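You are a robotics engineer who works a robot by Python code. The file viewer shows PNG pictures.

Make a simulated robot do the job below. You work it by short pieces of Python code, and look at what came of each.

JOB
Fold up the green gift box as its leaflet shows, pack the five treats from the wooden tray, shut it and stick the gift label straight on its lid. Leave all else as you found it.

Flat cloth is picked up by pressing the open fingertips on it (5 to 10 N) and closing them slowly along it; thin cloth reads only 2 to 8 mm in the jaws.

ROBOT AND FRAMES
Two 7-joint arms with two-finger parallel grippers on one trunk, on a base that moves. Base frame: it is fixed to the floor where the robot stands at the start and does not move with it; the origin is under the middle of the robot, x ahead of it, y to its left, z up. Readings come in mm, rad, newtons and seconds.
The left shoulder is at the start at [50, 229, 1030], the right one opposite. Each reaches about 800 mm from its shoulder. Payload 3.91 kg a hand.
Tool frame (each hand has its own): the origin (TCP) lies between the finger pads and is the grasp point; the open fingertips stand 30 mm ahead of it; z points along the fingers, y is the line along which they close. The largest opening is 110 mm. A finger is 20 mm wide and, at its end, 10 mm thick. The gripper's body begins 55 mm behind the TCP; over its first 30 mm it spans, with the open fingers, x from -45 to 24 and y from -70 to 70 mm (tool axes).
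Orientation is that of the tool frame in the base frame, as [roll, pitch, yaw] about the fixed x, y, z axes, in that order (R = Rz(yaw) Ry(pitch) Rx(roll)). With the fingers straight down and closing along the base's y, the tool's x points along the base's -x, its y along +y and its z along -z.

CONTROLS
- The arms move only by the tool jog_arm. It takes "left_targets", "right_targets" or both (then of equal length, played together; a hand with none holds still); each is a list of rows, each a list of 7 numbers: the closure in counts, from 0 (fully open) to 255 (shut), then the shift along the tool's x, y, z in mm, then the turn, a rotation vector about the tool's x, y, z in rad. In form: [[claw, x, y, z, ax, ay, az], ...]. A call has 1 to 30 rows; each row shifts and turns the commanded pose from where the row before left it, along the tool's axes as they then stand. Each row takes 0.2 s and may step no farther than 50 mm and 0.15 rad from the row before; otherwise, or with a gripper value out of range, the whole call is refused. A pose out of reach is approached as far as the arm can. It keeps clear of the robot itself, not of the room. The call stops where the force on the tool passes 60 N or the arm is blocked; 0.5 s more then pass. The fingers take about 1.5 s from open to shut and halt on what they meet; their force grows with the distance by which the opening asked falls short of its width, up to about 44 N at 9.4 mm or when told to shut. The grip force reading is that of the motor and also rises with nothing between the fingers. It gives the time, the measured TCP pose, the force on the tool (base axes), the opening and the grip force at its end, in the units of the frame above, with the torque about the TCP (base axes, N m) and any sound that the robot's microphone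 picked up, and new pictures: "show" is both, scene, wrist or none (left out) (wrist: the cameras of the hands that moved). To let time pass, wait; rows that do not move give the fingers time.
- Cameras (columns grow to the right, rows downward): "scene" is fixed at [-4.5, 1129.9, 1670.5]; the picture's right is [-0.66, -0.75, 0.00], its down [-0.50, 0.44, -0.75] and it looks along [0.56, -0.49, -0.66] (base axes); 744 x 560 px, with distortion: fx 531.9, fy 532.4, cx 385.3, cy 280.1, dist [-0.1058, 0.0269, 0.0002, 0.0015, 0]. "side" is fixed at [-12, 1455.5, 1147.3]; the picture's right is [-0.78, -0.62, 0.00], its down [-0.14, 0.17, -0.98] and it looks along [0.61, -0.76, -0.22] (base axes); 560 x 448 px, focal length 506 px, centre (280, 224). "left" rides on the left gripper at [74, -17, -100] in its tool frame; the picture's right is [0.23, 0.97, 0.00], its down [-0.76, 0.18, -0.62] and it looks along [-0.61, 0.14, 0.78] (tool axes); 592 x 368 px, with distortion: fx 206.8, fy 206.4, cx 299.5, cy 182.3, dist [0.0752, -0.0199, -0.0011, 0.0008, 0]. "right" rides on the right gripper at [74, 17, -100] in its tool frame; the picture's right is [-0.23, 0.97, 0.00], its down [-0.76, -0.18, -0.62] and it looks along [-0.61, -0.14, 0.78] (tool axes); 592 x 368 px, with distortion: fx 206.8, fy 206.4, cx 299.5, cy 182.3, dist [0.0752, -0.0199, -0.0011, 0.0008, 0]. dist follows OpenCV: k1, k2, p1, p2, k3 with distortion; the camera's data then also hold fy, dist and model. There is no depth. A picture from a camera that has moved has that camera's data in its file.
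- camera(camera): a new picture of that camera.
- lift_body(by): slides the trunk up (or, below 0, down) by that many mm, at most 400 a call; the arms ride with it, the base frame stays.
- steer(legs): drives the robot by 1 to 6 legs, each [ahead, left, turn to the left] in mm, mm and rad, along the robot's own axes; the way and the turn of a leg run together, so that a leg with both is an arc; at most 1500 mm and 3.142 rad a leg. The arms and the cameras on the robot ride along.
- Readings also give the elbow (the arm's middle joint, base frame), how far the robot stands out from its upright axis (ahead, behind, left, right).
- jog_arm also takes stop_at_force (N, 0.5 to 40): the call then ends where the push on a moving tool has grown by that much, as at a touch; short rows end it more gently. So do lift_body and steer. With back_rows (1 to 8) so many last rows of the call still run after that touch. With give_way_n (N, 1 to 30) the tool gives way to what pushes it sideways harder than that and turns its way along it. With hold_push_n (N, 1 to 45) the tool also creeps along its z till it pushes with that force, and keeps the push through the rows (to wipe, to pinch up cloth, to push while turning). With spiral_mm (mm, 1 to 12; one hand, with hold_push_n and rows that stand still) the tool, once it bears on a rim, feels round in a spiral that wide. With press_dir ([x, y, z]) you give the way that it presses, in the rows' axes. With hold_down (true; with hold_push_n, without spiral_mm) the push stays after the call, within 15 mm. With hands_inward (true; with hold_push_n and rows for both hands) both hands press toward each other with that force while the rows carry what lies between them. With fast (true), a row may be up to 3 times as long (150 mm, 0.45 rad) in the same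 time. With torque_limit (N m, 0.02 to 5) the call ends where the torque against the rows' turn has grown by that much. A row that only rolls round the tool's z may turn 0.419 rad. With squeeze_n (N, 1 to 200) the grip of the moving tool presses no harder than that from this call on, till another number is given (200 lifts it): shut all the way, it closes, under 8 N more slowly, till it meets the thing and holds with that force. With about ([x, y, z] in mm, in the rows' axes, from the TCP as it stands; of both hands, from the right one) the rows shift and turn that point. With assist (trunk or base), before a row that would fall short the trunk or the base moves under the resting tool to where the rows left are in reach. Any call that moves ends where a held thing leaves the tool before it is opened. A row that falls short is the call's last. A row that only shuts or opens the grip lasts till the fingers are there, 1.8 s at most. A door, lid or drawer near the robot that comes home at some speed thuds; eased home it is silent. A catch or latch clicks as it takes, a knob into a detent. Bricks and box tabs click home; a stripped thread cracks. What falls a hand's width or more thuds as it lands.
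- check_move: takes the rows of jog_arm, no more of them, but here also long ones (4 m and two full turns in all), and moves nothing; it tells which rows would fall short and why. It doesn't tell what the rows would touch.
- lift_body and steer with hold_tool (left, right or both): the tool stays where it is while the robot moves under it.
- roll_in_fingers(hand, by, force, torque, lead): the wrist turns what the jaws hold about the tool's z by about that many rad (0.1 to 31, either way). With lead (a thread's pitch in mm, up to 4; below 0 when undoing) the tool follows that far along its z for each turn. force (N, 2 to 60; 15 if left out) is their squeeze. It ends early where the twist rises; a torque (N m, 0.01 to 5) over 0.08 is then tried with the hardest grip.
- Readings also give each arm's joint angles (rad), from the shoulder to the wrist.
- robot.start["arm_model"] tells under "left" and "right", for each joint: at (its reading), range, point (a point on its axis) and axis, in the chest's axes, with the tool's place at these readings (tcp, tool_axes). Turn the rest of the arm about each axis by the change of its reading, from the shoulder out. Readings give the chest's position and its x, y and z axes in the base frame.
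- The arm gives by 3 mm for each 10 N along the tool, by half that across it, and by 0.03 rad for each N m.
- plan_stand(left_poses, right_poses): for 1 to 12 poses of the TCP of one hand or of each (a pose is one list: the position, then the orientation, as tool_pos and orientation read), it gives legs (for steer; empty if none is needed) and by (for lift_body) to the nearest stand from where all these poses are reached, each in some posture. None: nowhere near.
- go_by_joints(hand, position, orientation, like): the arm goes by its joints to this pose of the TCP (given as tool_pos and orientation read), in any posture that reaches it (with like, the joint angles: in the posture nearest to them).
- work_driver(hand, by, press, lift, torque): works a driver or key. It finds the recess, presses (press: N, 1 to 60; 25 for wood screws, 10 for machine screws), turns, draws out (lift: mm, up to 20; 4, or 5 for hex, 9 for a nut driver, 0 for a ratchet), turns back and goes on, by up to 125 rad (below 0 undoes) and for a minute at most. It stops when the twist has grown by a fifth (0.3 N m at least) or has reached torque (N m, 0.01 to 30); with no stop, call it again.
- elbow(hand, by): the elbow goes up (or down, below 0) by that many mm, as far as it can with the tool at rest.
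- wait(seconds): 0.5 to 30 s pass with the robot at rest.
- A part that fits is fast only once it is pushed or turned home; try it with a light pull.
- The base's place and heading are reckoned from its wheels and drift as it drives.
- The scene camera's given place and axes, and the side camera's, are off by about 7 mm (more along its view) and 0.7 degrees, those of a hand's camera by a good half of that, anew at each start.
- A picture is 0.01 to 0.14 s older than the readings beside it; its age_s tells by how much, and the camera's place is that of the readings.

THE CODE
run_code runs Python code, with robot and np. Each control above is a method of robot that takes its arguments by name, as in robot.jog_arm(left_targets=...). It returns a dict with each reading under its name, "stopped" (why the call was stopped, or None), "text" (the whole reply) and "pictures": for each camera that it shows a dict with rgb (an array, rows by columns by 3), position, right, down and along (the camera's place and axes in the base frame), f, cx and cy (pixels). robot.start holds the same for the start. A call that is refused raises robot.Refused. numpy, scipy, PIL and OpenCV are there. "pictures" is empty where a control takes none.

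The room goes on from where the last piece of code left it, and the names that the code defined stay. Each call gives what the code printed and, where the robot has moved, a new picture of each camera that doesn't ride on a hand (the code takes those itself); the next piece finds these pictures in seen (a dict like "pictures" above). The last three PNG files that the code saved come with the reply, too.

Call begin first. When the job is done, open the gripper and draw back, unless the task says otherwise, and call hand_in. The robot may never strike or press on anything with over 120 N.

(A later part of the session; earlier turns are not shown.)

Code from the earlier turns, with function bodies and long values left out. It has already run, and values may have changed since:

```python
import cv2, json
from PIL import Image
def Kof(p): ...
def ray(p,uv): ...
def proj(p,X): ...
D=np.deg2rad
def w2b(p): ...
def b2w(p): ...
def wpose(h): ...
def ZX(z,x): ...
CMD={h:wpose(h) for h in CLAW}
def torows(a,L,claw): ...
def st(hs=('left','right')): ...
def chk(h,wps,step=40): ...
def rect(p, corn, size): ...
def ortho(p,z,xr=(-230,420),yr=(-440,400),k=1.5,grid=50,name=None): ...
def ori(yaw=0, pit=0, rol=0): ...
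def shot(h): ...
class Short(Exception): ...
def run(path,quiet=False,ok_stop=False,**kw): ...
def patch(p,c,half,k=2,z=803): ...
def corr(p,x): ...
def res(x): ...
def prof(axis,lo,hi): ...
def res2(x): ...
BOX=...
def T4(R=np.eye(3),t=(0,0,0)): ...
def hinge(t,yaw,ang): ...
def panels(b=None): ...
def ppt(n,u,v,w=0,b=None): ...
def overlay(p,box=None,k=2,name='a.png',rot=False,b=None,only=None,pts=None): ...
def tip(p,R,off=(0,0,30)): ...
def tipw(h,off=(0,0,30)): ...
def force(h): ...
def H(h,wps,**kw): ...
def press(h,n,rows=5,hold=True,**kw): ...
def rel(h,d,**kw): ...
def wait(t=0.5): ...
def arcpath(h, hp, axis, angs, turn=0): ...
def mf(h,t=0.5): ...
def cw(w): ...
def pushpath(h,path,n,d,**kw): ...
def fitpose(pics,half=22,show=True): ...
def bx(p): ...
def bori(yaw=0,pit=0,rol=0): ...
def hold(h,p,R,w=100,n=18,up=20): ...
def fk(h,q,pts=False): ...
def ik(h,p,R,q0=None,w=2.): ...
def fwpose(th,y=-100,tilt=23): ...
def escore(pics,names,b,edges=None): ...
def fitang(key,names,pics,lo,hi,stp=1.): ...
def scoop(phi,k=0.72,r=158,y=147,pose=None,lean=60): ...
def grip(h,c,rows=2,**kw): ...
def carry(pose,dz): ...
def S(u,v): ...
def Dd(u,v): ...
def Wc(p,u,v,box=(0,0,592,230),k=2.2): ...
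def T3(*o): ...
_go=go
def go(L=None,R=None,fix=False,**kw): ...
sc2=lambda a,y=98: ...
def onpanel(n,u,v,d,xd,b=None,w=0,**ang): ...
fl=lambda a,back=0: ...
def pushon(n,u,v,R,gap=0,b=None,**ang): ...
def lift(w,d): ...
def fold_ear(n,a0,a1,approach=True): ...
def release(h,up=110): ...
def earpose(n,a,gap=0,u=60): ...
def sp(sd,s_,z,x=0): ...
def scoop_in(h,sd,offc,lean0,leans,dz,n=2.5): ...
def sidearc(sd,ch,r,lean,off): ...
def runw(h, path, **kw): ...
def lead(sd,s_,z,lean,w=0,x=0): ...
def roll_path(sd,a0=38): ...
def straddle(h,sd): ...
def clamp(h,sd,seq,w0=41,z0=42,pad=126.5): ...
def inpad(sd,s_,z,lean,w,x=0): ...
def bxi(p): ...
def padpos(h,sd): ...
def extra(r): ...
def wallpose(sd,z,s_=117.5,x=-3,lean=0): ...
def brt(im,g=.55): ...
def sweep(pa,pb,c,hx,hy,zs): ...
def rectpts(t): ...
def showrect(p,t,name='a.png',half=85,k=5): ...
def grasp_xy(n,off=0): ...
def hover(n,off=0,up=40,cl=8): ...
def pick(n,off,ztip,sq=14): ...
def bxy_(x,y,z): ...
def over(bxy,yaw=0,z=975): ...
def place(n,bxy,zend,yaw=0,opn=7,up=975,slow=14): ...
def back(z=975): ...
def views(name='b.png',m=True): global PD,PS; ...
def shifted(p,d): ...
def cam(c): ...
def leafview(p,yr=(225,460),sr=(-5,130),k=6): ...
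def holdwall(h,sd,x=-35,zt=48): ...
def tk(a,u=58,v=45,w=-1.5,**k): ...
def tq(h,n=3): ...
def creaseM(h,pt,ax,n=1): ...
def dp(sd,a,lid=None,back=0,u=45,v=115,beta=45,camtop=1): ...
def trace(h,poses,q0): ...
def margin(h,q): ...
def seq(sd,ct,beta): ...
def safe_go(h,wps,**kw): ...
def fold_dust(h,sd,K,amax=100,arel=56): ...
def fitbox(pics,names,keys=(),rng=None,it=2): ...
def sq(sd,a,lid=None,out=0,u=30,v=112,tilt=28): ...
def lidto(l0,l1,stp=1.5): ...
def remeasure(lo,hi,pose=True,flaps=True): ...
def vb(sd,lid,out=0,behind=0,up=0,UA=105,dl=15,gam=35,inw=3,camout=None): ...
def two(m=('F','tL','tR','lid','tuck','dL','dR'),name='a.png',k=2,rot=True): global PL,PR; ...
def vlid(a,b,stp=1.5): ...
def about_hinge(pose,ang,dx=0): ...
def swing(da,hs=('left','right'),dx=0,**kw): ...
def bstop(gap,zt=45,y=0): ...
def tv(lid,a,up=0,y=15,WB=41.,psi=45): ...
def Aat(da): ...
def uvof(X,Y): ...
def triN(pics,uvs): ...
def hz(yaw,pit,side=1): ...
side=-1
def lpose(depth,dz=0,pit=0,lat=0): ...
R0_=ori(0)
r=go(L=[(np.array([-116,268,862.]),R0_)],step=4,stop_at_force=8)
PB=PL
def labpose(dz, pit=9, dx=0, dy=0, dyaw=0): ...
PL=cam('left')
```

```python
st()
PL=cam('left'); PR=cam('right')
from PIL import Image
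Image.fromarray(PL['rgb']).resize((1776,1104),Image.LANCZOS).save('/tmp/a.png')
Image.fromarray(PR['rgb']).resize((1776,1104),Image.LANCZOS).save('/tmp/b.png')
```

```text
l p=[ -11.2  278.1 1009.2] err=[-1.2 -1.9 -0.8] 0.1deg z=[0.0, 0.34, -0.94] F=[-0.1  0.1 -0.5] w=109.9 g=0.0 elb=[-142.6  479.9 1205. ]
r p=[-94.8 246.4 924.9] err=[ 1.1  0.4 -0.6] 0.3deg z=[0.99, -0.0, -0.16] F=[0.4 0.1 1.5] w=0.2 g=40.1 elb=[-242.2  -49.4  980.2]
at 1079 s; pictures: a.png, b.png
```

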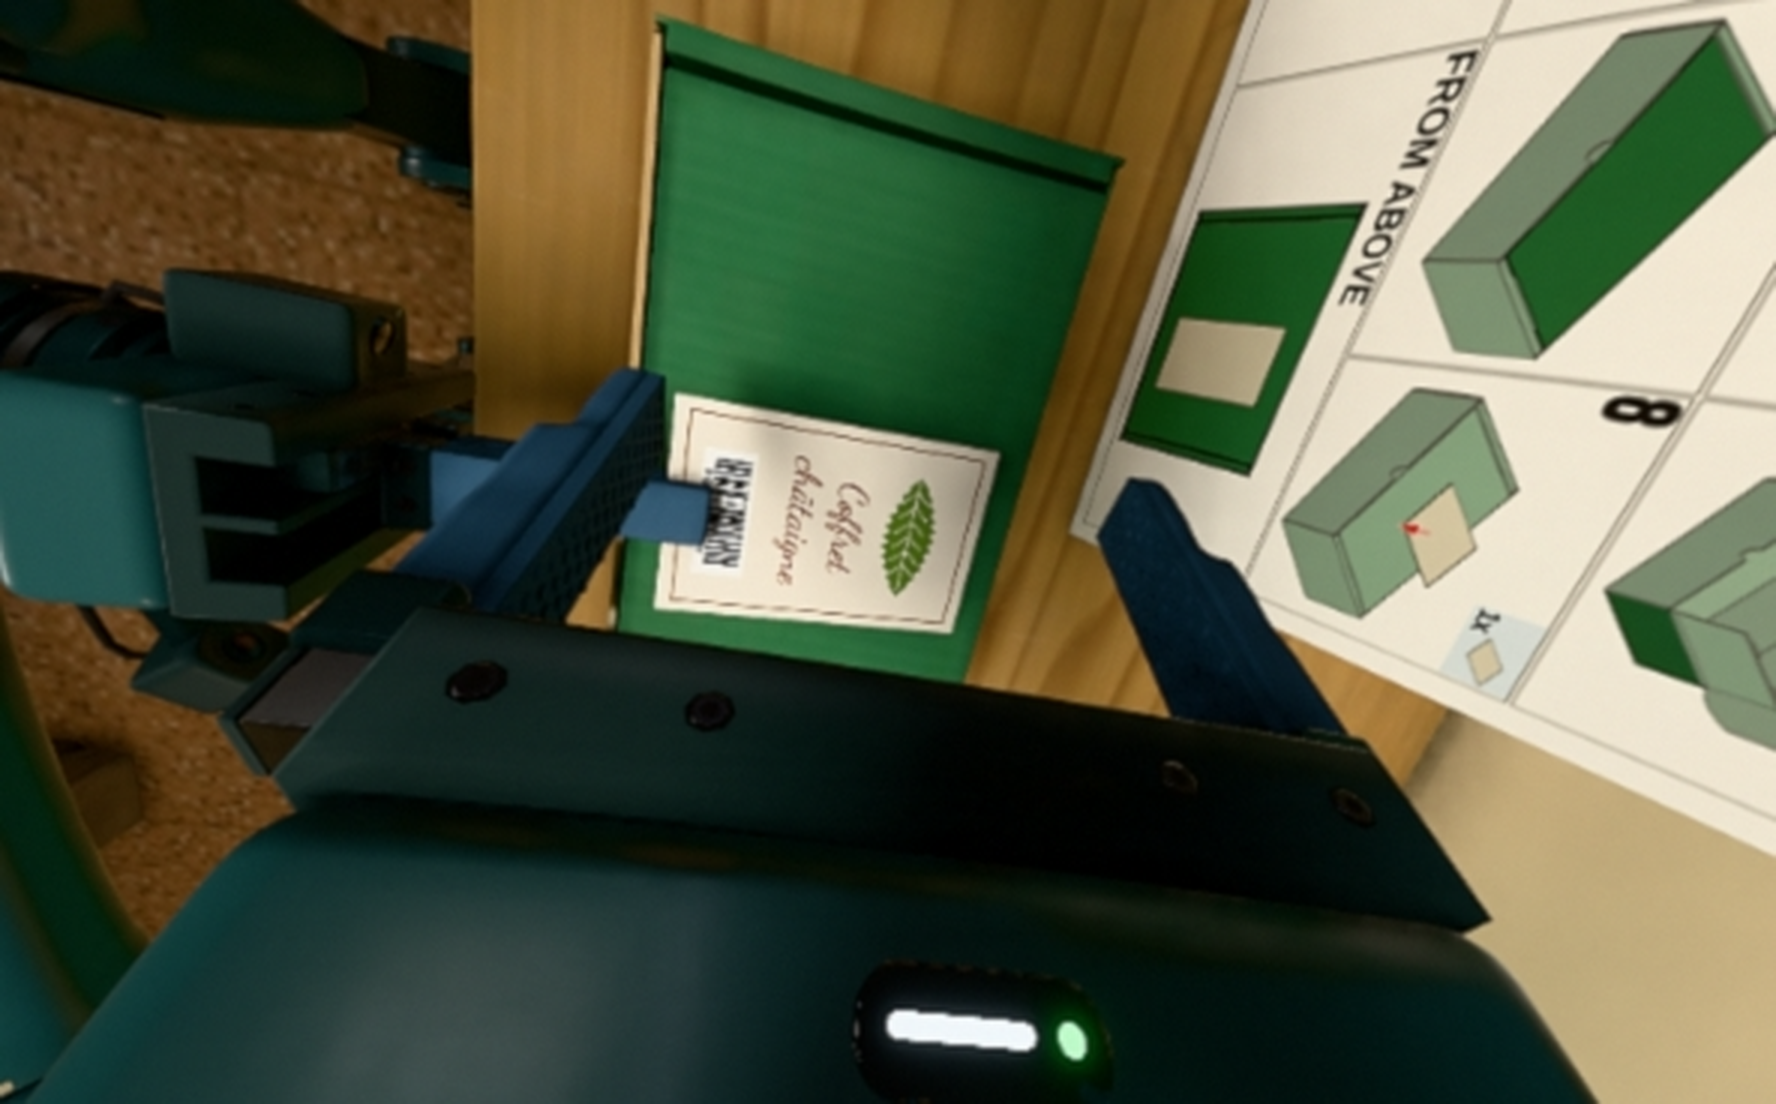

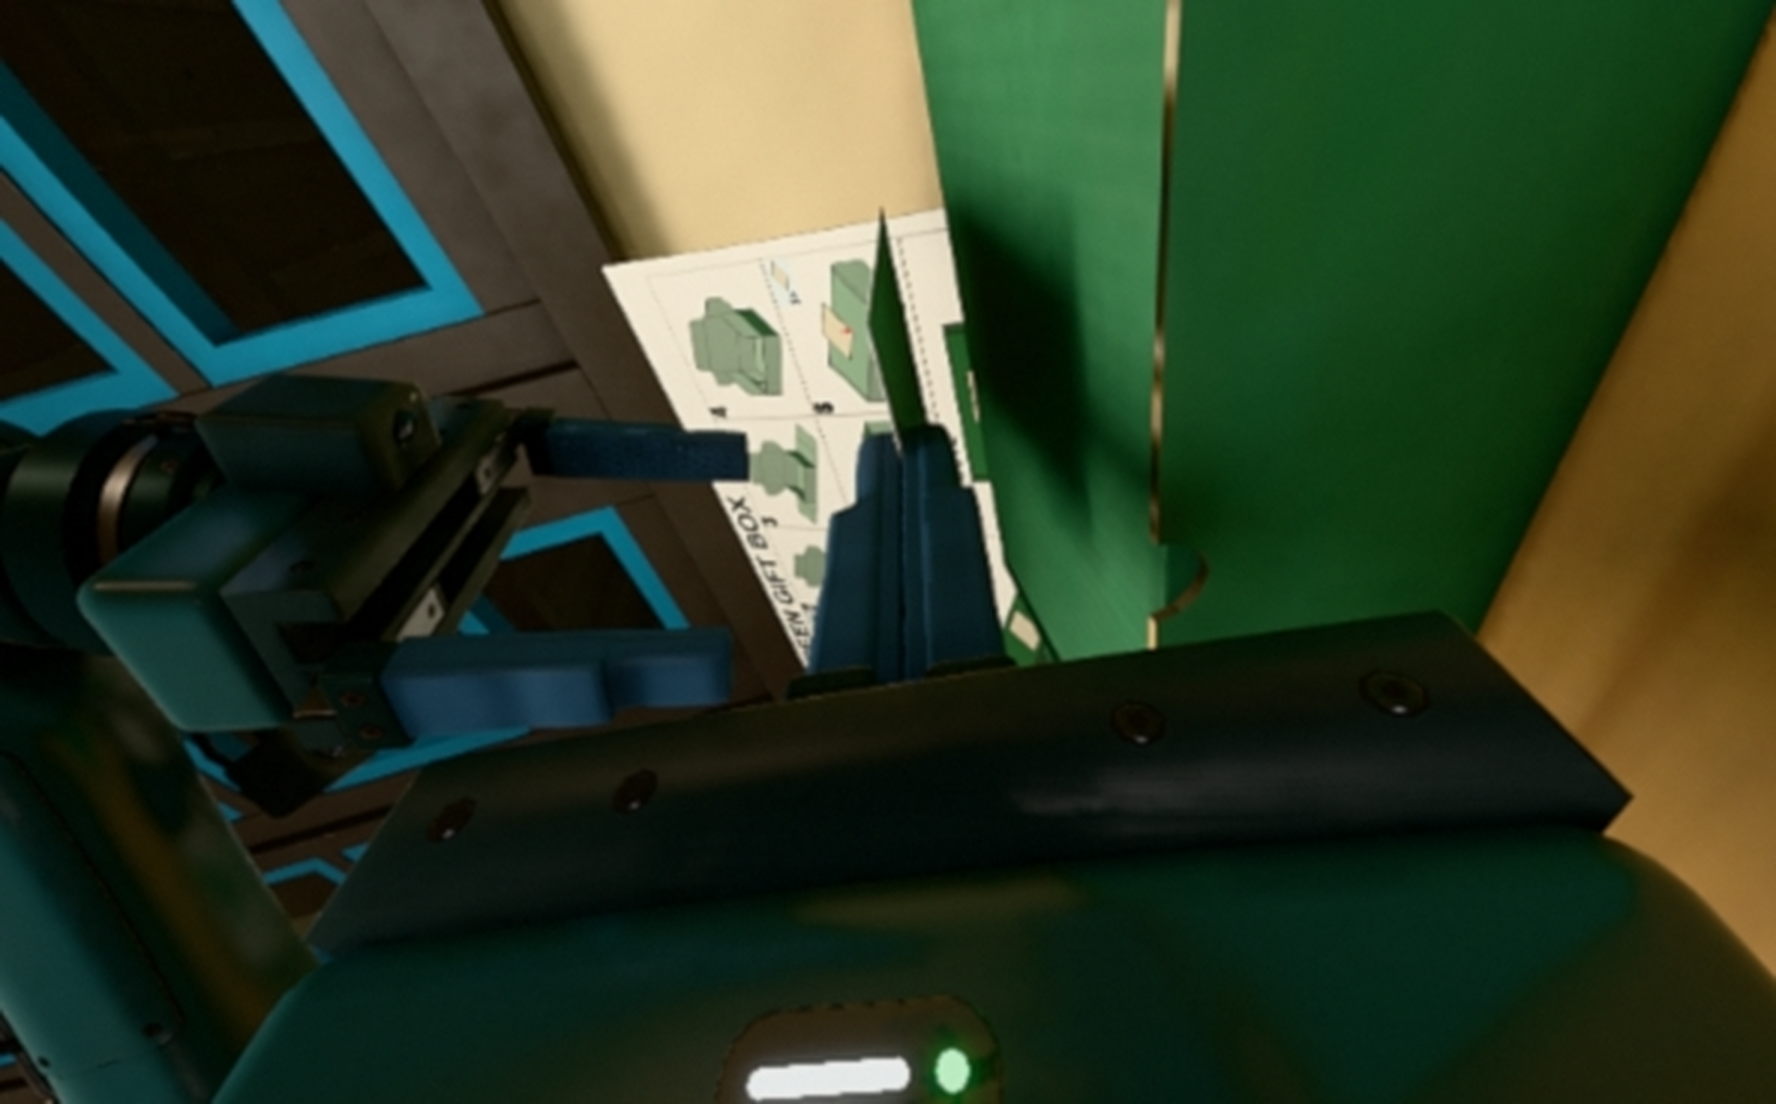

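```python
def hitplane(p,uv,p0,n):
    o=b2w(p['position'][None])[0] if True else None
    r=ray(p,uv)
    e=b2w(p['position'][None]+r*100)-o
    e/=np.linalg.norm(e,axis=1,keepdims=True)
    t=((p0-o)@n)/(e@n)
    return o+e*t[:,None]
def subpix(p,pts3):
    return (np.array(pts3,float)+0.5)/3-0.5
pr,Rr=wpose('right')
print(pr,Rr.round(3))
uv=subpix(PL,[(674,395),(1000,452),(951,633),(654,607)])
Pw=hitplane(PL,uv,pr,Rr[:,1])
print(Pw.round(1))
print('sides',[np.linalg.norm(Pw[i]-Pw[(i+1)%4]).round(1) for i in range(4)])
print('centre',Pw.mean(0).round(1))
for a,b in((0,1),(3,2)):
    d=Pw[b]-Pw[a];print('long yaw',np.degrees(np.arctan2(d[1],d[0])).round(2))
for a,b in((3,0),(2,1)):
    d=Pw[b]-Pw[a];print('short yaw',np.degrees(np.arctan2(d[1],d[0])).round(2)-90)
# box
uvb=subpix(PL,[(657,17),(1125,162),(965,680),(629,365),(610,622),(665,65),(1107,192)])
print(hitplane(PL,uvb,np.array([0,0,880.5]),np.array([0,0,1.])).round(1))
im=ortho(PL,880,(-130,90),(120,410),k=4,grid=20)
Image.fromarray(im).save('/tmp/a.png')
```

```text
[-94.8 246.4 924.9] [[-0.  -0.2  1. ]
 [-1.   0.  -0. ]
 [-0.  -1.  -0.2]]
[[-80.6 283.1 922.7]
 [ 32.2 285.  904.6]
 [ 32.6 208.7 904.3]
 [-79.8 208.4 922.4]]
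sides [np.float64(114.2), np.float64(76.3), np.float64(113.9), np.float64(74.8)]
centre [-23.9 246.3 913.5]
long yaw 0.96
long yaw 0.18
short yaw 0.5600000000000023
short yaw 0.3400000000000034
[[-105.3  389.4  880.5]
 [  54.1  388.9  880.5]
 [  51.8  175.2  880.5]
 [-107.1  284.   880.5]
 [-106.2  177.   880.5]
 [-102.   378.   880.5]
 [  50.9  379.   880.5]]
at 1079 s; pictures: a.png
```

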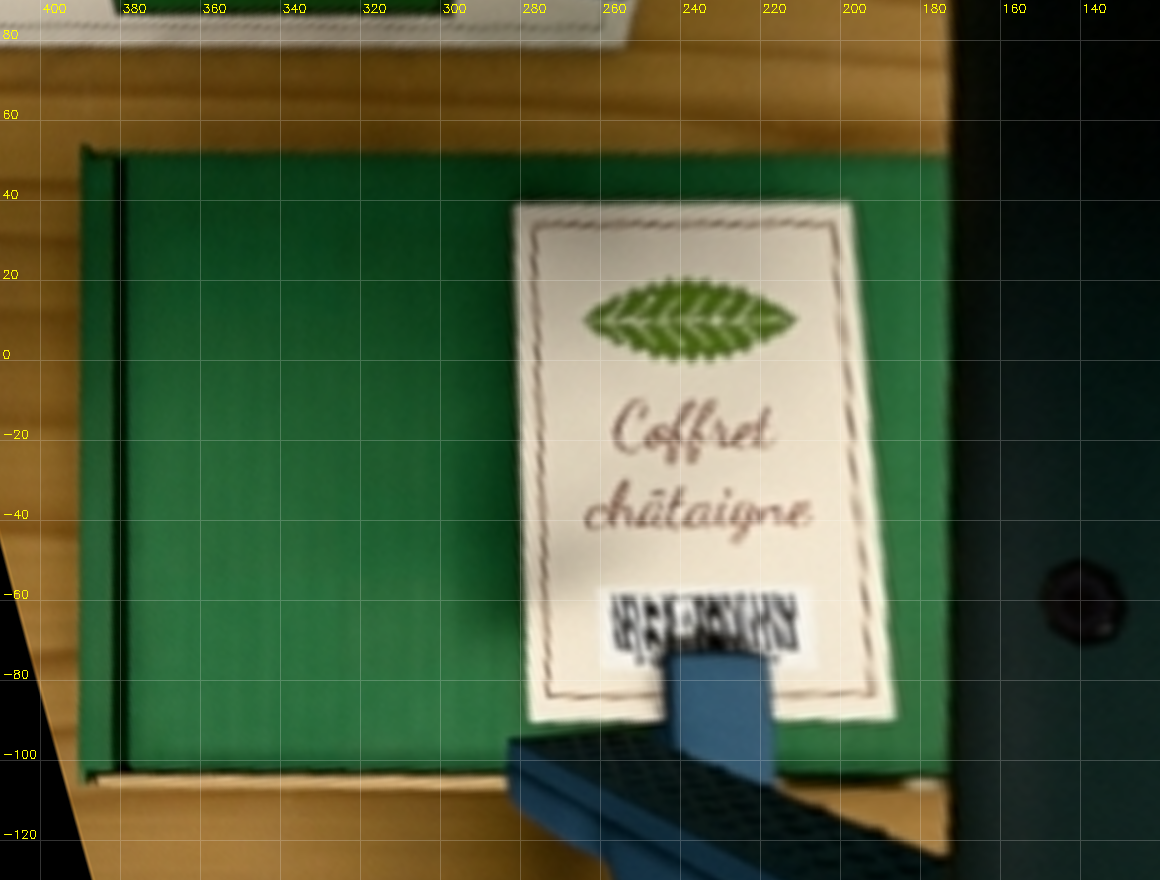

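```python
def und(p,uv):
    K,d=Kof(p)
    return cv2.undistortPointsIter(np.array(uv,float).reshape(-1,1,2),K,d,None,None,(3,50,1e-9)).reshape(-1,2)
bc=und(PL,subpix(PL,[(1200,212),(1366,204),(1248,474),(1121,438)]))
lc=und(PL,subpix(PL,[(1181,317),(1285,328),(1254,406),(1157,387)]))
Hm=cv2.getPerspectiveTransform(bc.astype(np.float32),np.array([(-78.5,123.5),(78.5,123.5),(78.5,-123.5),(-78.5,-123.5)],np.float32))
q=cv2.perspectiveTransform(lc.reshape(-1,1,2),Hm).reshape(-1,2)
print(q.round(1),q.mean(0))
print(chk('right',[labpose(0,dyaw=-0.6),lift(labpose(0,dyaw=-0.6),[-25,0,0])]) if True else '')
```

```text
[[-56.6  19.1]
 [ 55.5  17.9]
 [ 57.3 -57.5]
 [-55.2 -57.6]] [  0.3 -19.5]
right every row is in reach
{'stopped': None, 'text': 'every row is in reach', 'every row is in reach': '', 'pictures': {}}
at 1079 s; pictures: scene, side
```

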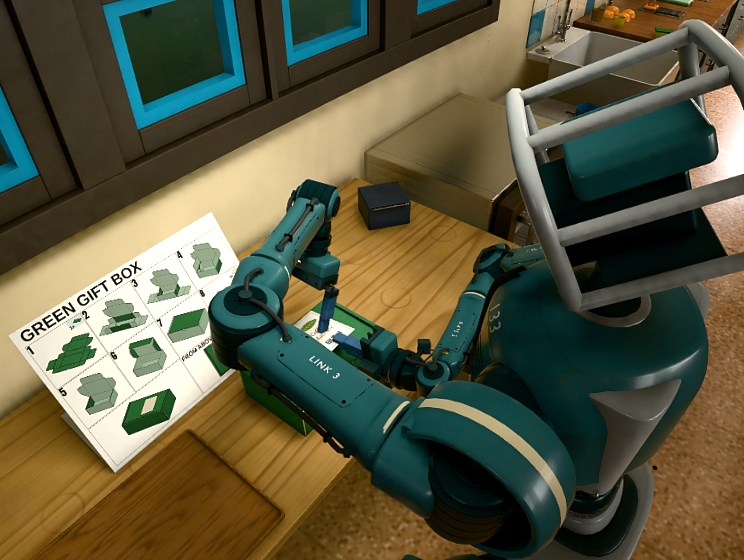

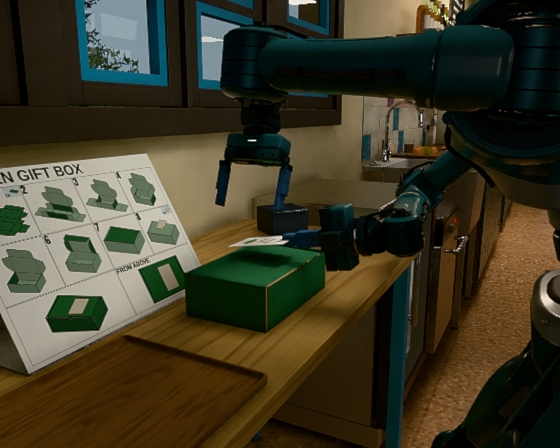

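```python
go(R=[labpose(7,dyaw=-0.6,dx=-0.7,dy=-0.4)],step=8,stop_at_force=3)
PL=cam('left');PR=cam('right')
def labcorners(p,seed):
    g=p['rgb'].astype(np.float32)
    m=((g[...,0]>120)&(g[...,2]>90)).astype(np.uint8)
    return m
Image.fromarray(PL['rgb']).crop((190,90,370,240)).resize((1620,1350),Image.LANCZOS).save('/tmp/a.png')
Image.fromarray(PR['rgb']).resize((1776,1104),Image.LANCZOS).save('/tmp/b.png')
```

```text
r p=[-95.7 249.  907.3] err=[ 0.8  2.1 -0.2] 0.3deg z=[0.99, -0.01, -0.16] F=[-1.8  0.1 -0.1] w=0.2 g=39.9 elb=[-249.4  -45.7  972.2]
at 1080 s; pictures: scene, side, a.png, b.png
```

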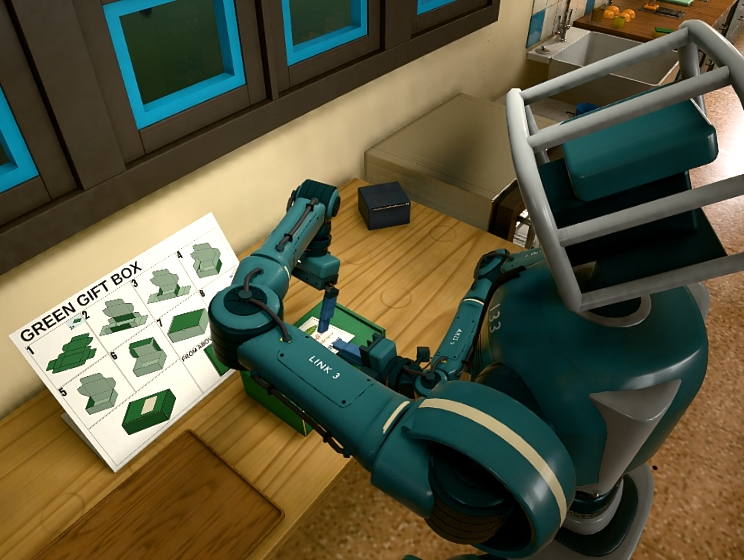

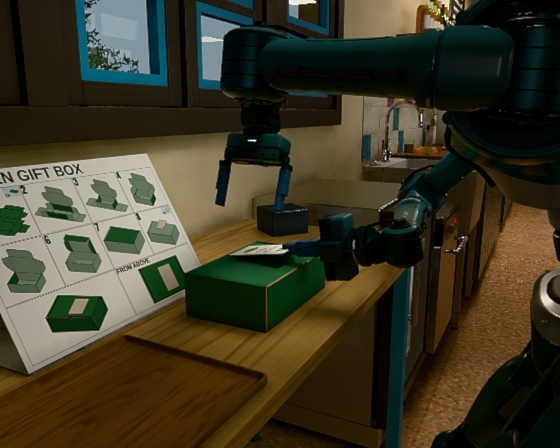

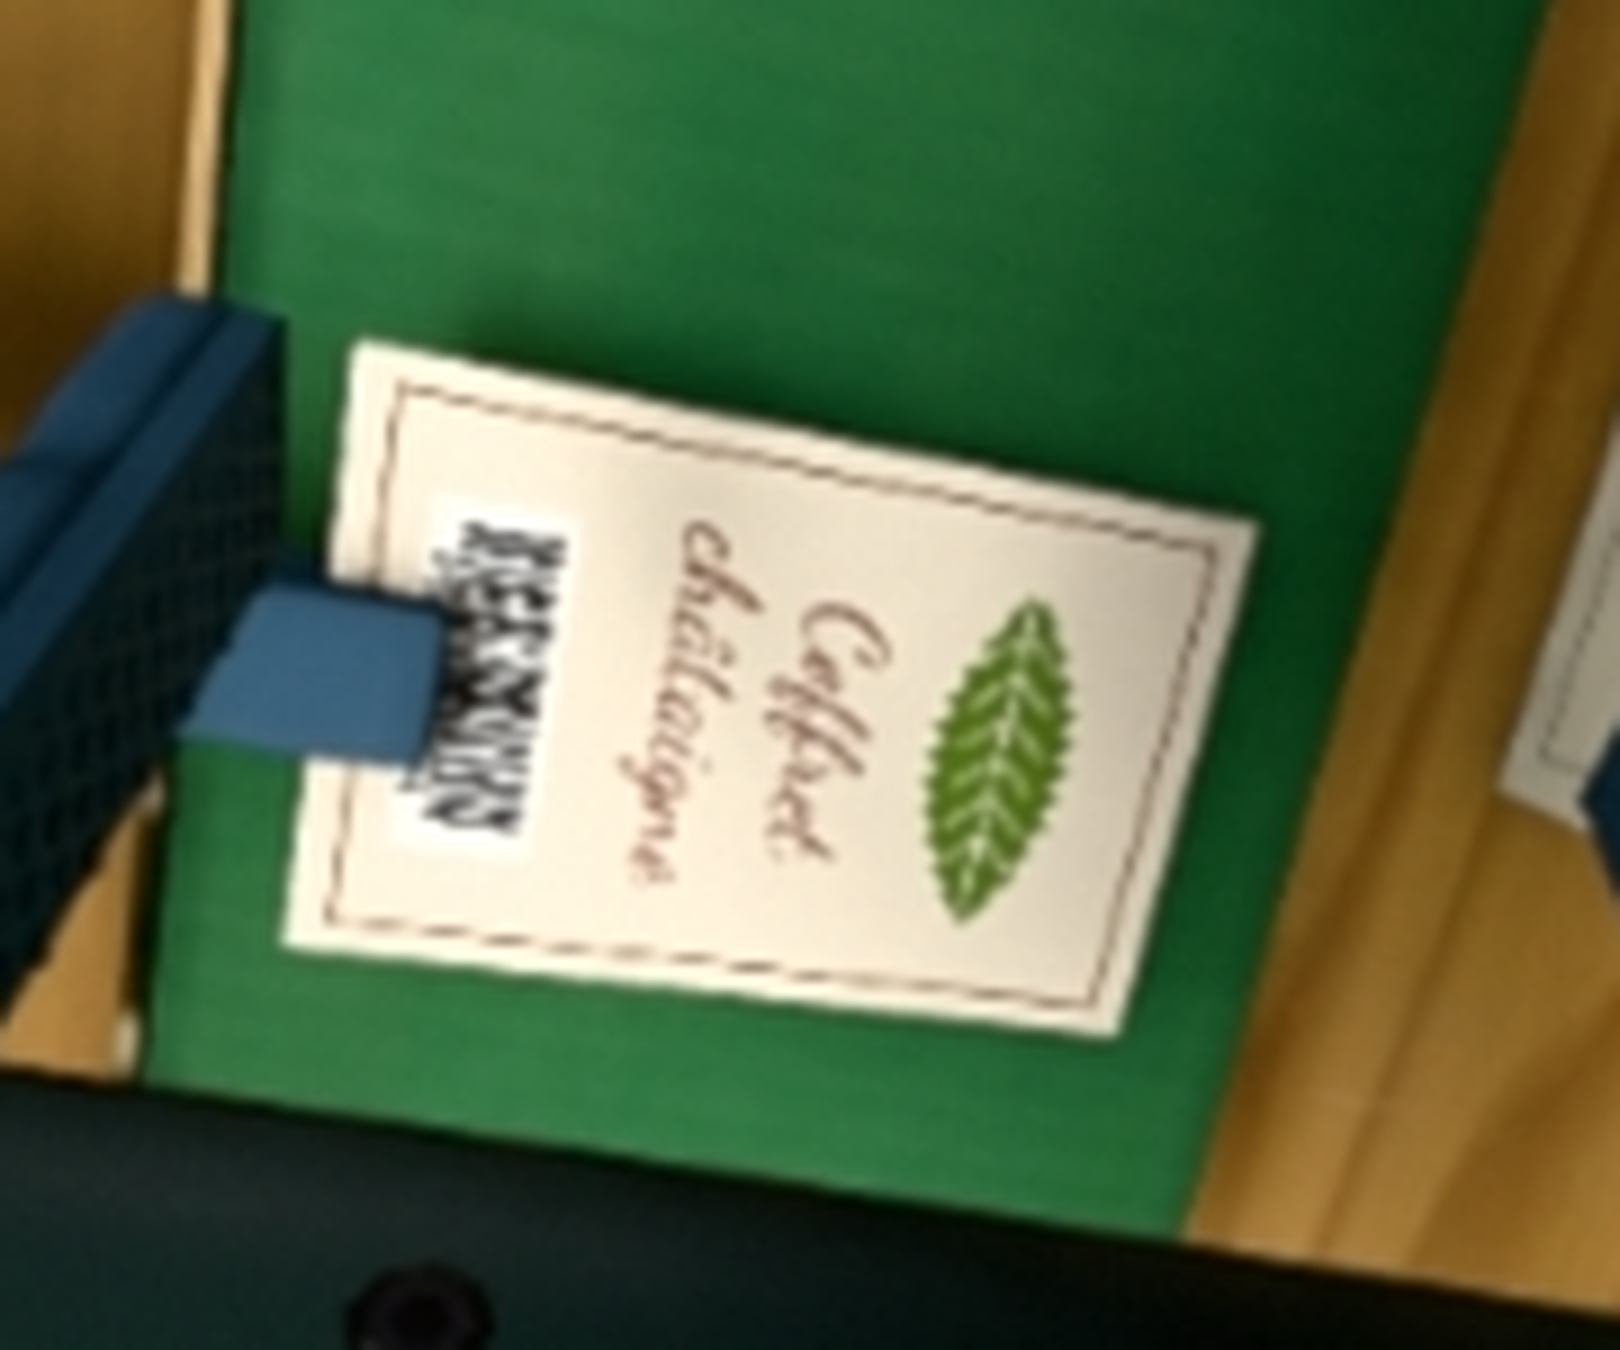

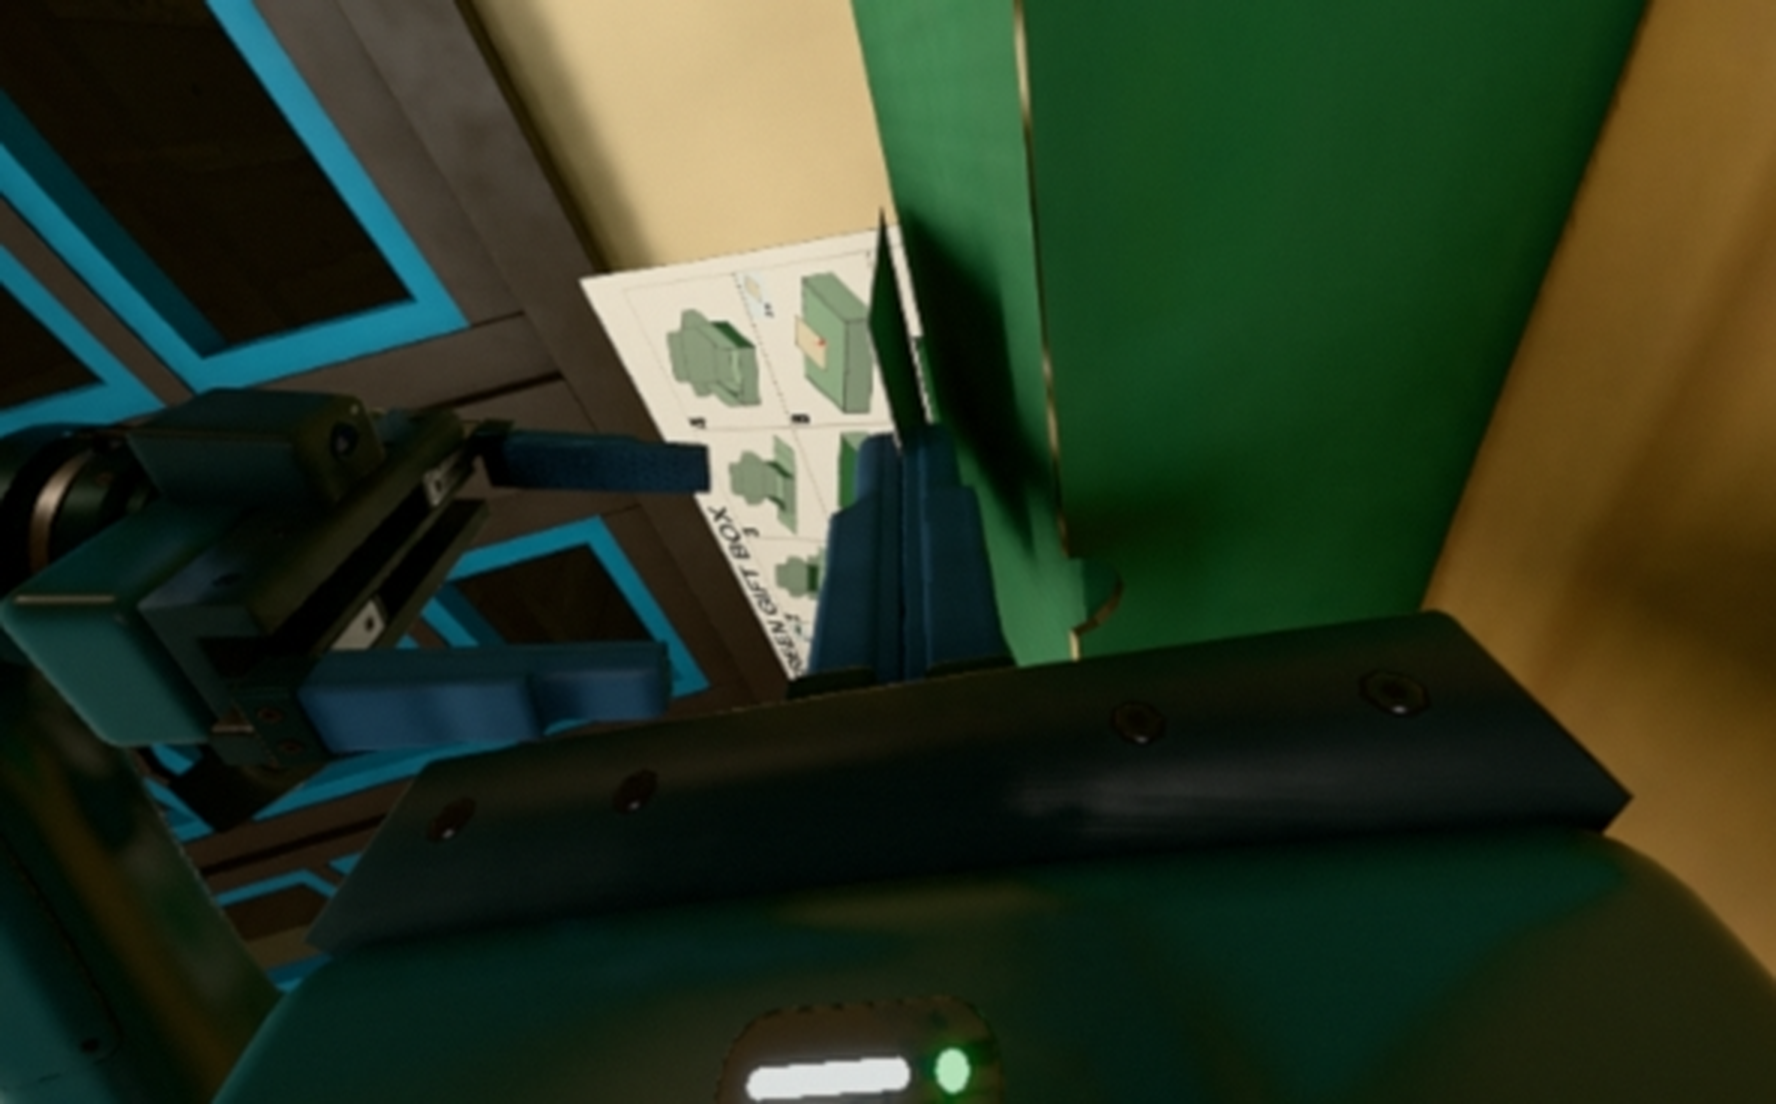

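```python
from scipy.ndimage import map_coordinates, gaussian_filter1d
def edgefit(p,A,B,n,chan,rng=5,N=24,skip=None):
    # A,B 3D ends; n = 3D search dir; returns points of strongest gradient
    g=chan(p['rgb'].astype(np.float32));out=[]
    s=np.arange(-rng,rng,0.1)
    for t in np.linspace(0,1,N):
        if skip and skip[0]<t<skip[1]: continue
        P=A+(B-A)*t+s[:,None]*n
        uv=proj(p,w2b(P))
        v=map_coordinates(g,[uv[:,1],uv[:,0]],order=3)
        d=np.abs(np.gradient(gaussian_filter1d(v,4)))
        out.append(P[np.argmax(d)])
    return np.array(out)
def labmeas(p,c,ex,ey,skip=True):
    ch=lambda g:g[...,0]
    res={}
    for nm,A,B,n,sk in(('L',c-50*ex+38*ey,c+50*ex+38*ey,ey,None),('R',c-50*ex-38*ey,c+50*ex-38*ey,ey,None),('far',c+57*ex-32*ey,c+57*ex+32*ey,ex,None),('near',c-57*ex-32*ey,c-57*ex+32*ey,ex,(0.2,0.8) if skip else None)):
        E=edgefit(p,A,B,n,ch,rng=4,skip=sk)
        if nm in'LR':
            k=np.polyfit(E[:,0]-c[0],E[:,1],1);res[nm]=(k[1],np.degrees(k[0]),np.std(np.polyval(k,E[:,0]-c[0])-E[:,1]))
        else:
            k=np.polyfit(E[:,1]-c[1],E[:,0],1);res[nm]=(k[1],-np.degrees(k[0]),np.std(np.polyval(k,E[:,1]-c[1])-E[:,0]))
    for k,v in res.items(): print(k,np.round(v,2))
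    return res
def labnow(p):
    pr,Rr=wpose('right');ex=Rr[:,2];ey=-Rr[:,0];c=pr+ex*(30-14+57)
    print('pred centre',c.round(1),'yaw',np.degrees(np.arctan2(ex[1],ex[0])).round(2))
    return labmeas(p,c,ex,ey)
labnow(PL)
def boxmeas(p):
    ch=lambda g:g[...,0];X=np.array([1.,0,0]);Y=np.array([0,1.,0])
    E=edgefit(p,np.array([52,185,880.5]),np.array([52,370,880.5]),X,ch);k=np.polyfit(E[:,1]-266,E[:,0],1);print('back',k[1].round(2),-np.degrees(k[0]).round(2),np.std(np.polyval(k,E[:,1]-266)-E[:,0]).round(2))
    E=edgefit(p,np.array([-90,389,880.5]),np.array([45,389,880.5]),Y,ch);k=np.polyfit(E[:,0]+24,E[:,1],1);print('left',k[1].round(2),np.degrees(k[0]).round(2),np.std(np.polyval(k,E[:,0]+24)-E[:,1]).round(2))
    E=edgefit(p,np.array([-103,295,881.]),np.array([-103,375,881.]),X,ch,rng=2);k=np.polyfit(E[:,1]-266,E[:,0],1);print('front inner',k[1].round(2),-np.degrees(k[0]).round(2),np.std(np.polyval(k,E[:,1]-266)-E[:,0]).round(2))
boxmeas(PL)
```

```text
pred centre [-23.7 248.1 895.7] yaw -0.79
L [285.3  -0.5   0.1]
R [208.9  -0.4   0.1]
far [31.7 -0.5  0.1]
near [-81.1  -0.6   0.1]
back 51.88 -0.07 0.2
left 390.04 -0.23 0.07
front inner -103.74 -0.21 0.08
at 1080 s; pictures: none, as the robot has not moved
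```

```python
go(R=[labpose(2,dyaw=-0.3,dx=-0.7,dy=-0.4)],step=3,stop_at_force=3)
PL=cam('left');labnow(PL)
go(R=[labpose(-1,dyaw=-0.3,dx=-0.7,dy=-0.4)],step=2,stop_at_force=3)
PL=cam('left');PR=cam('right');labnow(PL);boxmeas(PL)
Image.fromarray(PL['rgb']).crop((190,90,370,240)).resize((1080,900),Image.LANCZOS).save('/tmp/a.png')
Image.fromarray(brt(PR['rgb'],0.6) if False else PR['rgb']).crop((240,40,400,240)).resize((960,1200),Image.LANCZOS).save('/tmp/b.png')
```

```text
r p=[-93.2 247.9 900.9] err=[ 3.4  1.7 -1.6] 0.3deg z=[0.99, -0.01, -0.16] F=[-0.7 -0.3  0. ] w=0.2 g=39.9 elb=[-249.1  -46.2  971.5]
pred centre [-21.1 247.4 889.3] yaw -0.46
L [284.7   0.    0.1]
R [208.1   0.1   0.2]
far [32.7  0.   0.1]
near [-80.2  -0.    0.1]
r p=[-97.2 246.  901.9] err=[-0.6 -0.3  2.4] 0.3deg z=[0.99, -0.01, -0.16] F=[-0.1 -0.5 -0.3] w=0.2 g=40.7 elb=[-250.5  -51.2  972.9]
pred centre [-25.1 245.5 890.3] yaw -0.33
L [284.1   0.1   0.1]
R [207.8   0.1   0.2]
far [28.9  0.1  0.1]
near [-83.8   0.    0.1]
back 51.89 -0.07 0.17
left 390.09 -0.23 0.08
front inner -103.74 -0.21 0.08
at 1082 s; pictures: scene, side, a.png, b.png
```

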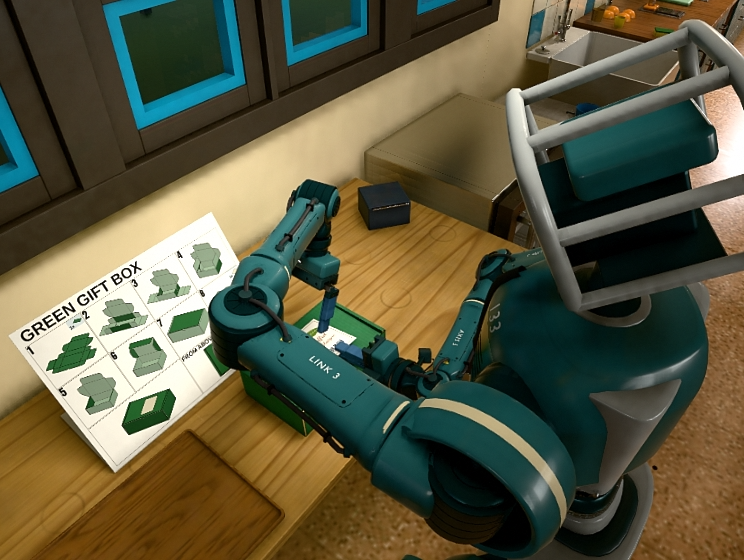

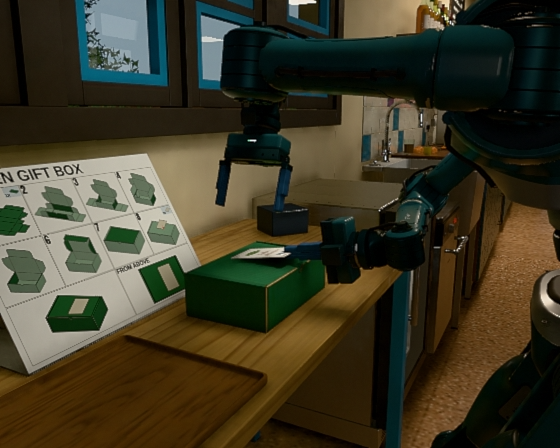

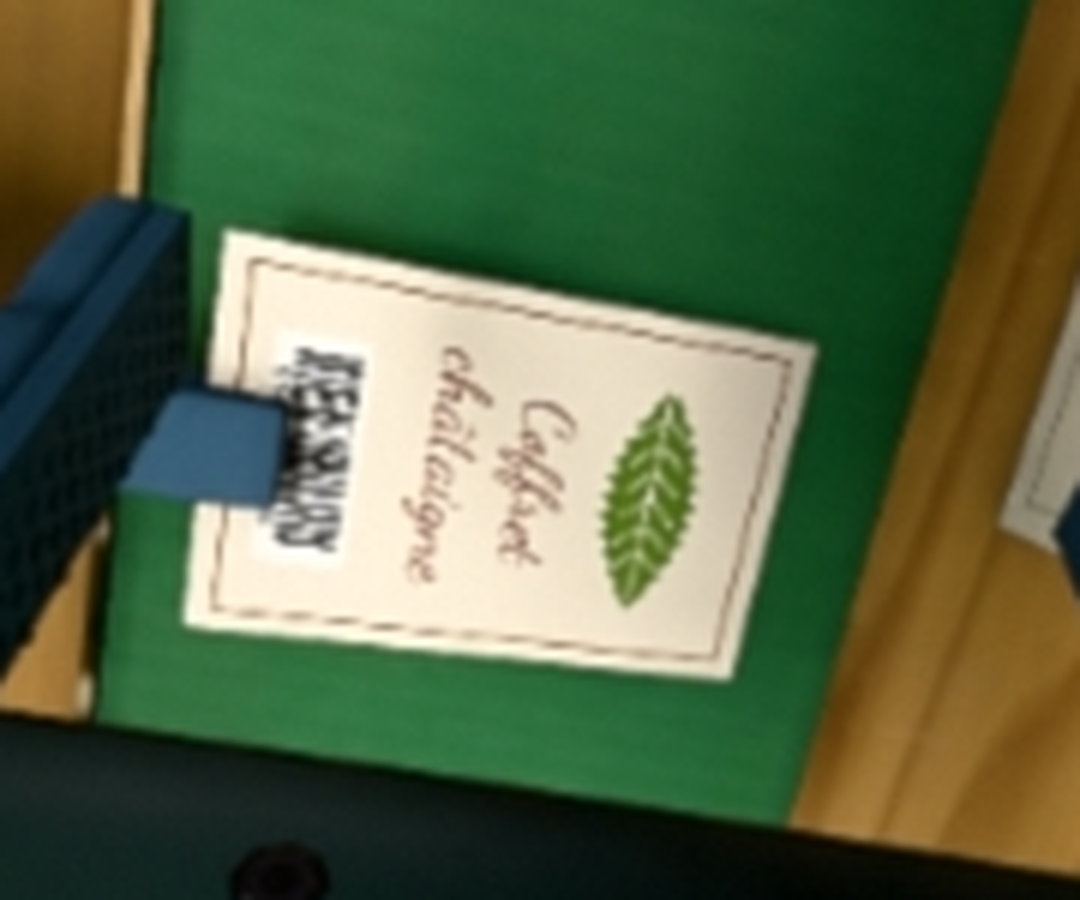

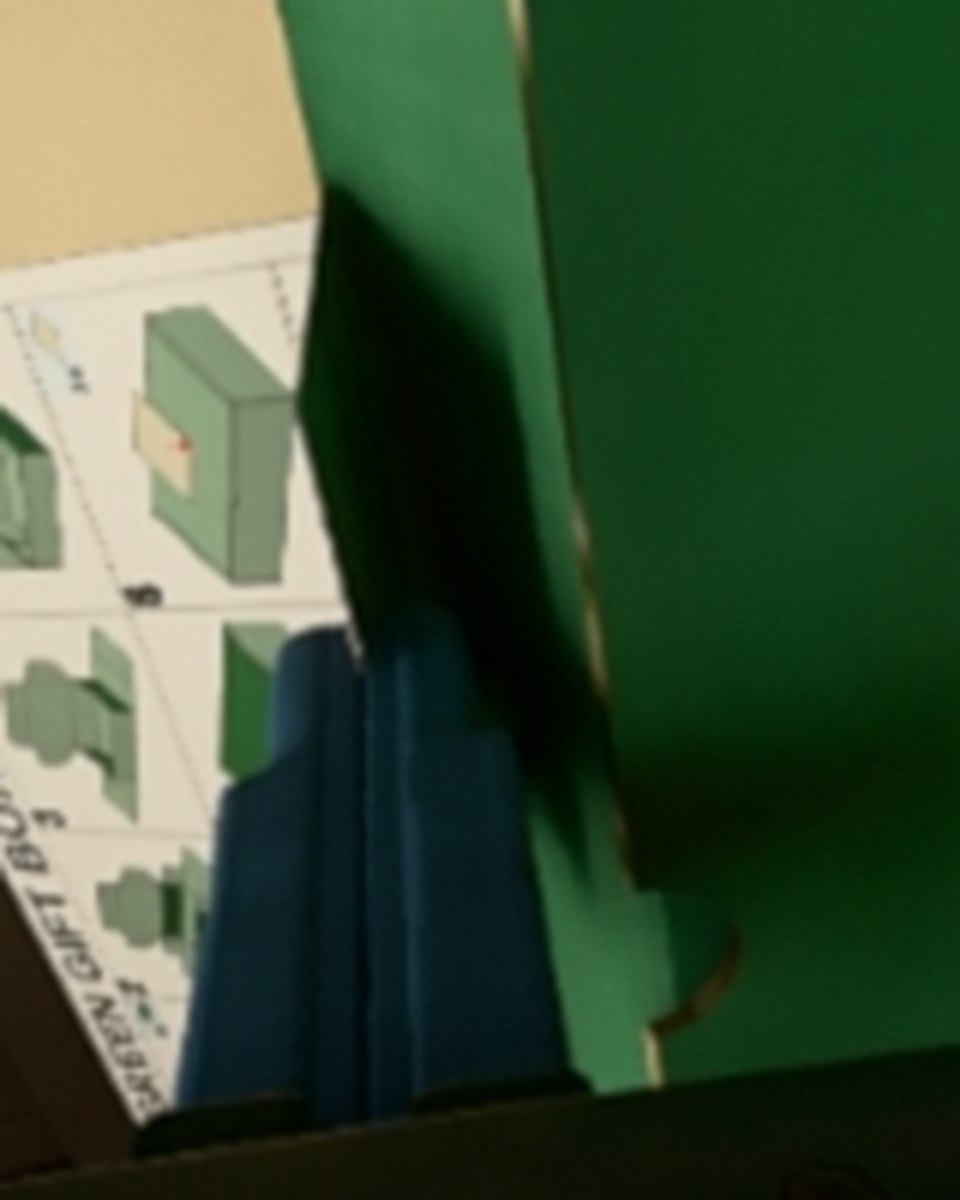

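```python
print(CMD['right'][0],wpose('right')[0])
_go(R=[lift(CMD['right'],[2.0,0.5,-2.5])],step=2,stop_at_force=3)
PL=cam('left');PR=cam('right');labnow(PL);boxmeas(PL)
Image.fromarray(PR['rgb']).crop((240,40,400,240)).resize((960,1200),Image.LANCZOS).save('/tmp/b.png')
```

```text
[-96.6 246.3 899.5] [-97.2 246.  901.9]
r p=[-96.1 245.7 899.3] err=[-1.5 -1.   2.3] 0.2deg z=[0.99, -0.01, -0.15] F=[-0.5 -0.4  2.7] w=0.2 g=40.0 elb=[-250.5  -51.2  972.9]
pred centre [-23.9 245.3 888.2] yaw -0.35
L [284.2  -0.1   0.1]
R [207.6  -0.1   0.2]
far [30.8  0.1  0.1]
near [-82.5   0.1   0.1]
back 51.8 -0.16 0.18
left 390.15 -0.26 0.1
front inner -103.82 -0.25 0.07
at 1083 s; pictures: scene, side, b.png
```

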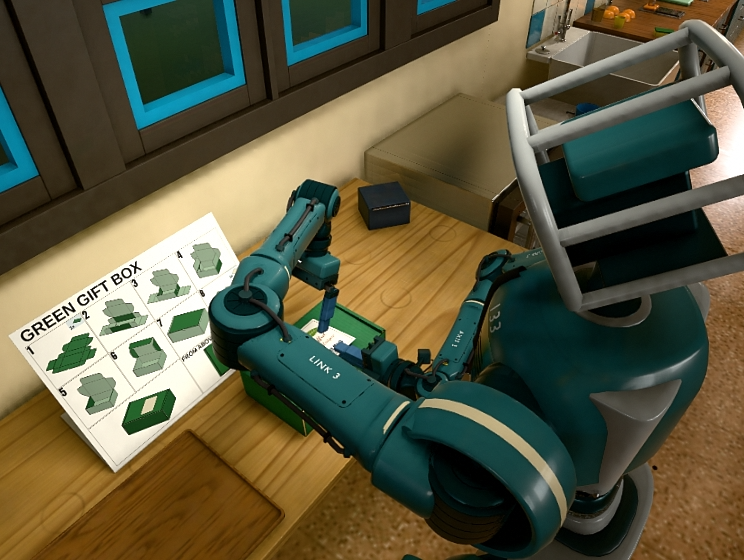

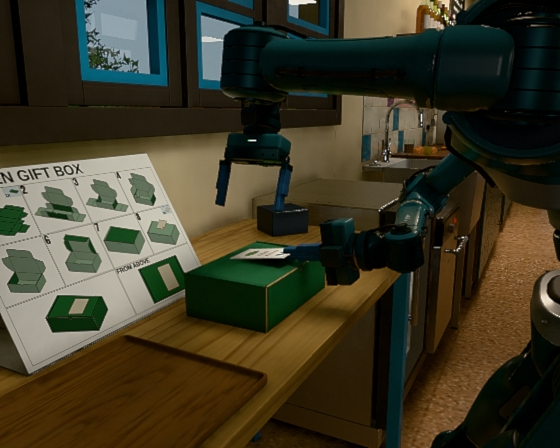

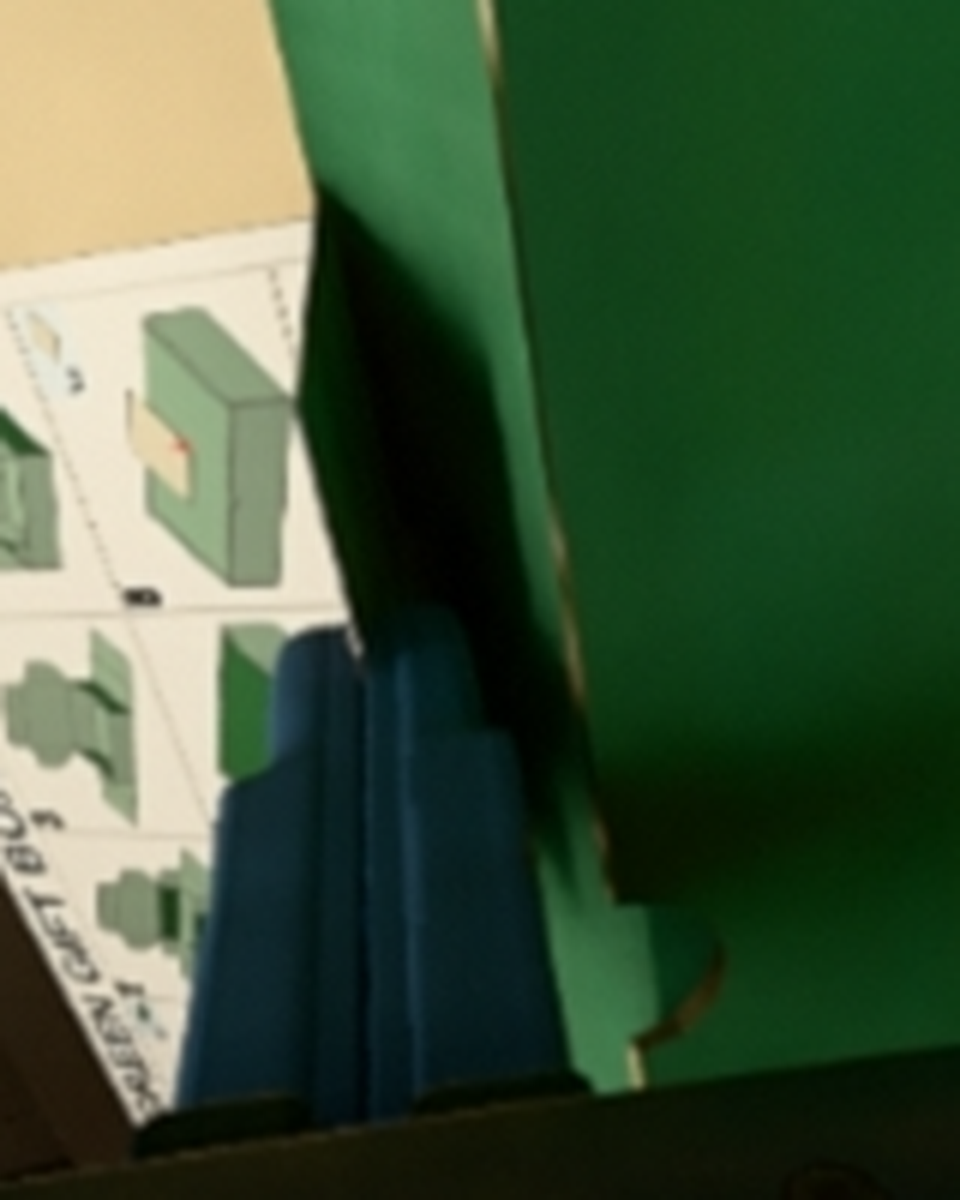

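```python
Rv=ori(-90,0,0)
grip('left',255,rows=2,squeeze_n=15)
print(chk('left',[tip([29,246,935],Rv),tip([29,246,878],Rv)])['text'])
go(L=[tip([29,246,935],Rv)],step=20,fix=True)
go(L=[tip([29,246,895],Rv)],step=15,fix=True)
PL=cam('left');PR=cam('right');st()
Image.fromarray(PL['rgb']).resize((1184,736),Image.LANCZOS).save('/tmp/a.png')
Image.fromarray(PR['rgb']).resize((1184,736),Image.LANCZOS).save('/tmp/b.png')
```

```text
l p=[ -11.2  278.3 1009.6] err=[-1.2 -1.7 -0.4] 0.2deg z=[-0.0, 0.34, -0.94] F=[-0.1  0.  -0.3] w=26.2 g=0.0 elb=[-139.2  482.4 1204.8]
left every row is in reach
every row is in reach
l p=[ 27.9 244.3 964. ] err=[-1.1 -1.7 -1. ] 0.4deg z=[-0.0, 0.01, -1.0] F=[-0.5  0.6 -0.2] w=0.0 g=2.7 elb=[-140.9  491.1 1166.1]
l p=[ 28.5 246.8 964.3] err=[-0.5  0.8 -0.7] 0.3deg z=[0.01, -0.0, -1.0] F=[ 0.7 -0.2 -0.2] w=0.0 g=1.7 elb=[-141.8  496.3 1163.8]
l p=[ 29.2 246.1 926.3] err=[0.2 0.1 1.3] 0.3deg z=[0.01, -0.0, -1.0] F=[0.1 0.2 0.5] w=0.0 g=2.3 elb=[-145.5  490.3 1148.5]
l p=[ 29.2 246.1 926.3] err=[0.2 0.1 1.3] 0.3deg z=[0.01, -0.0, -1.0] F=[0.1 0.2 0.5] w=0.0 g=2.3 elb=[-145.5  490.3 1148.5]
r p=[-95.7 245.4 899.1] err=[-1.2 -1.4  2.1] 0.3deg z=[0.99, -0.0, -0.15] F=[0.4 1.  2.2] w=0.2 g=40.7 elb=[-250.5  -51.2  972.9]
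at 1091 s; pictures: scene, side, a.png, b.png
```

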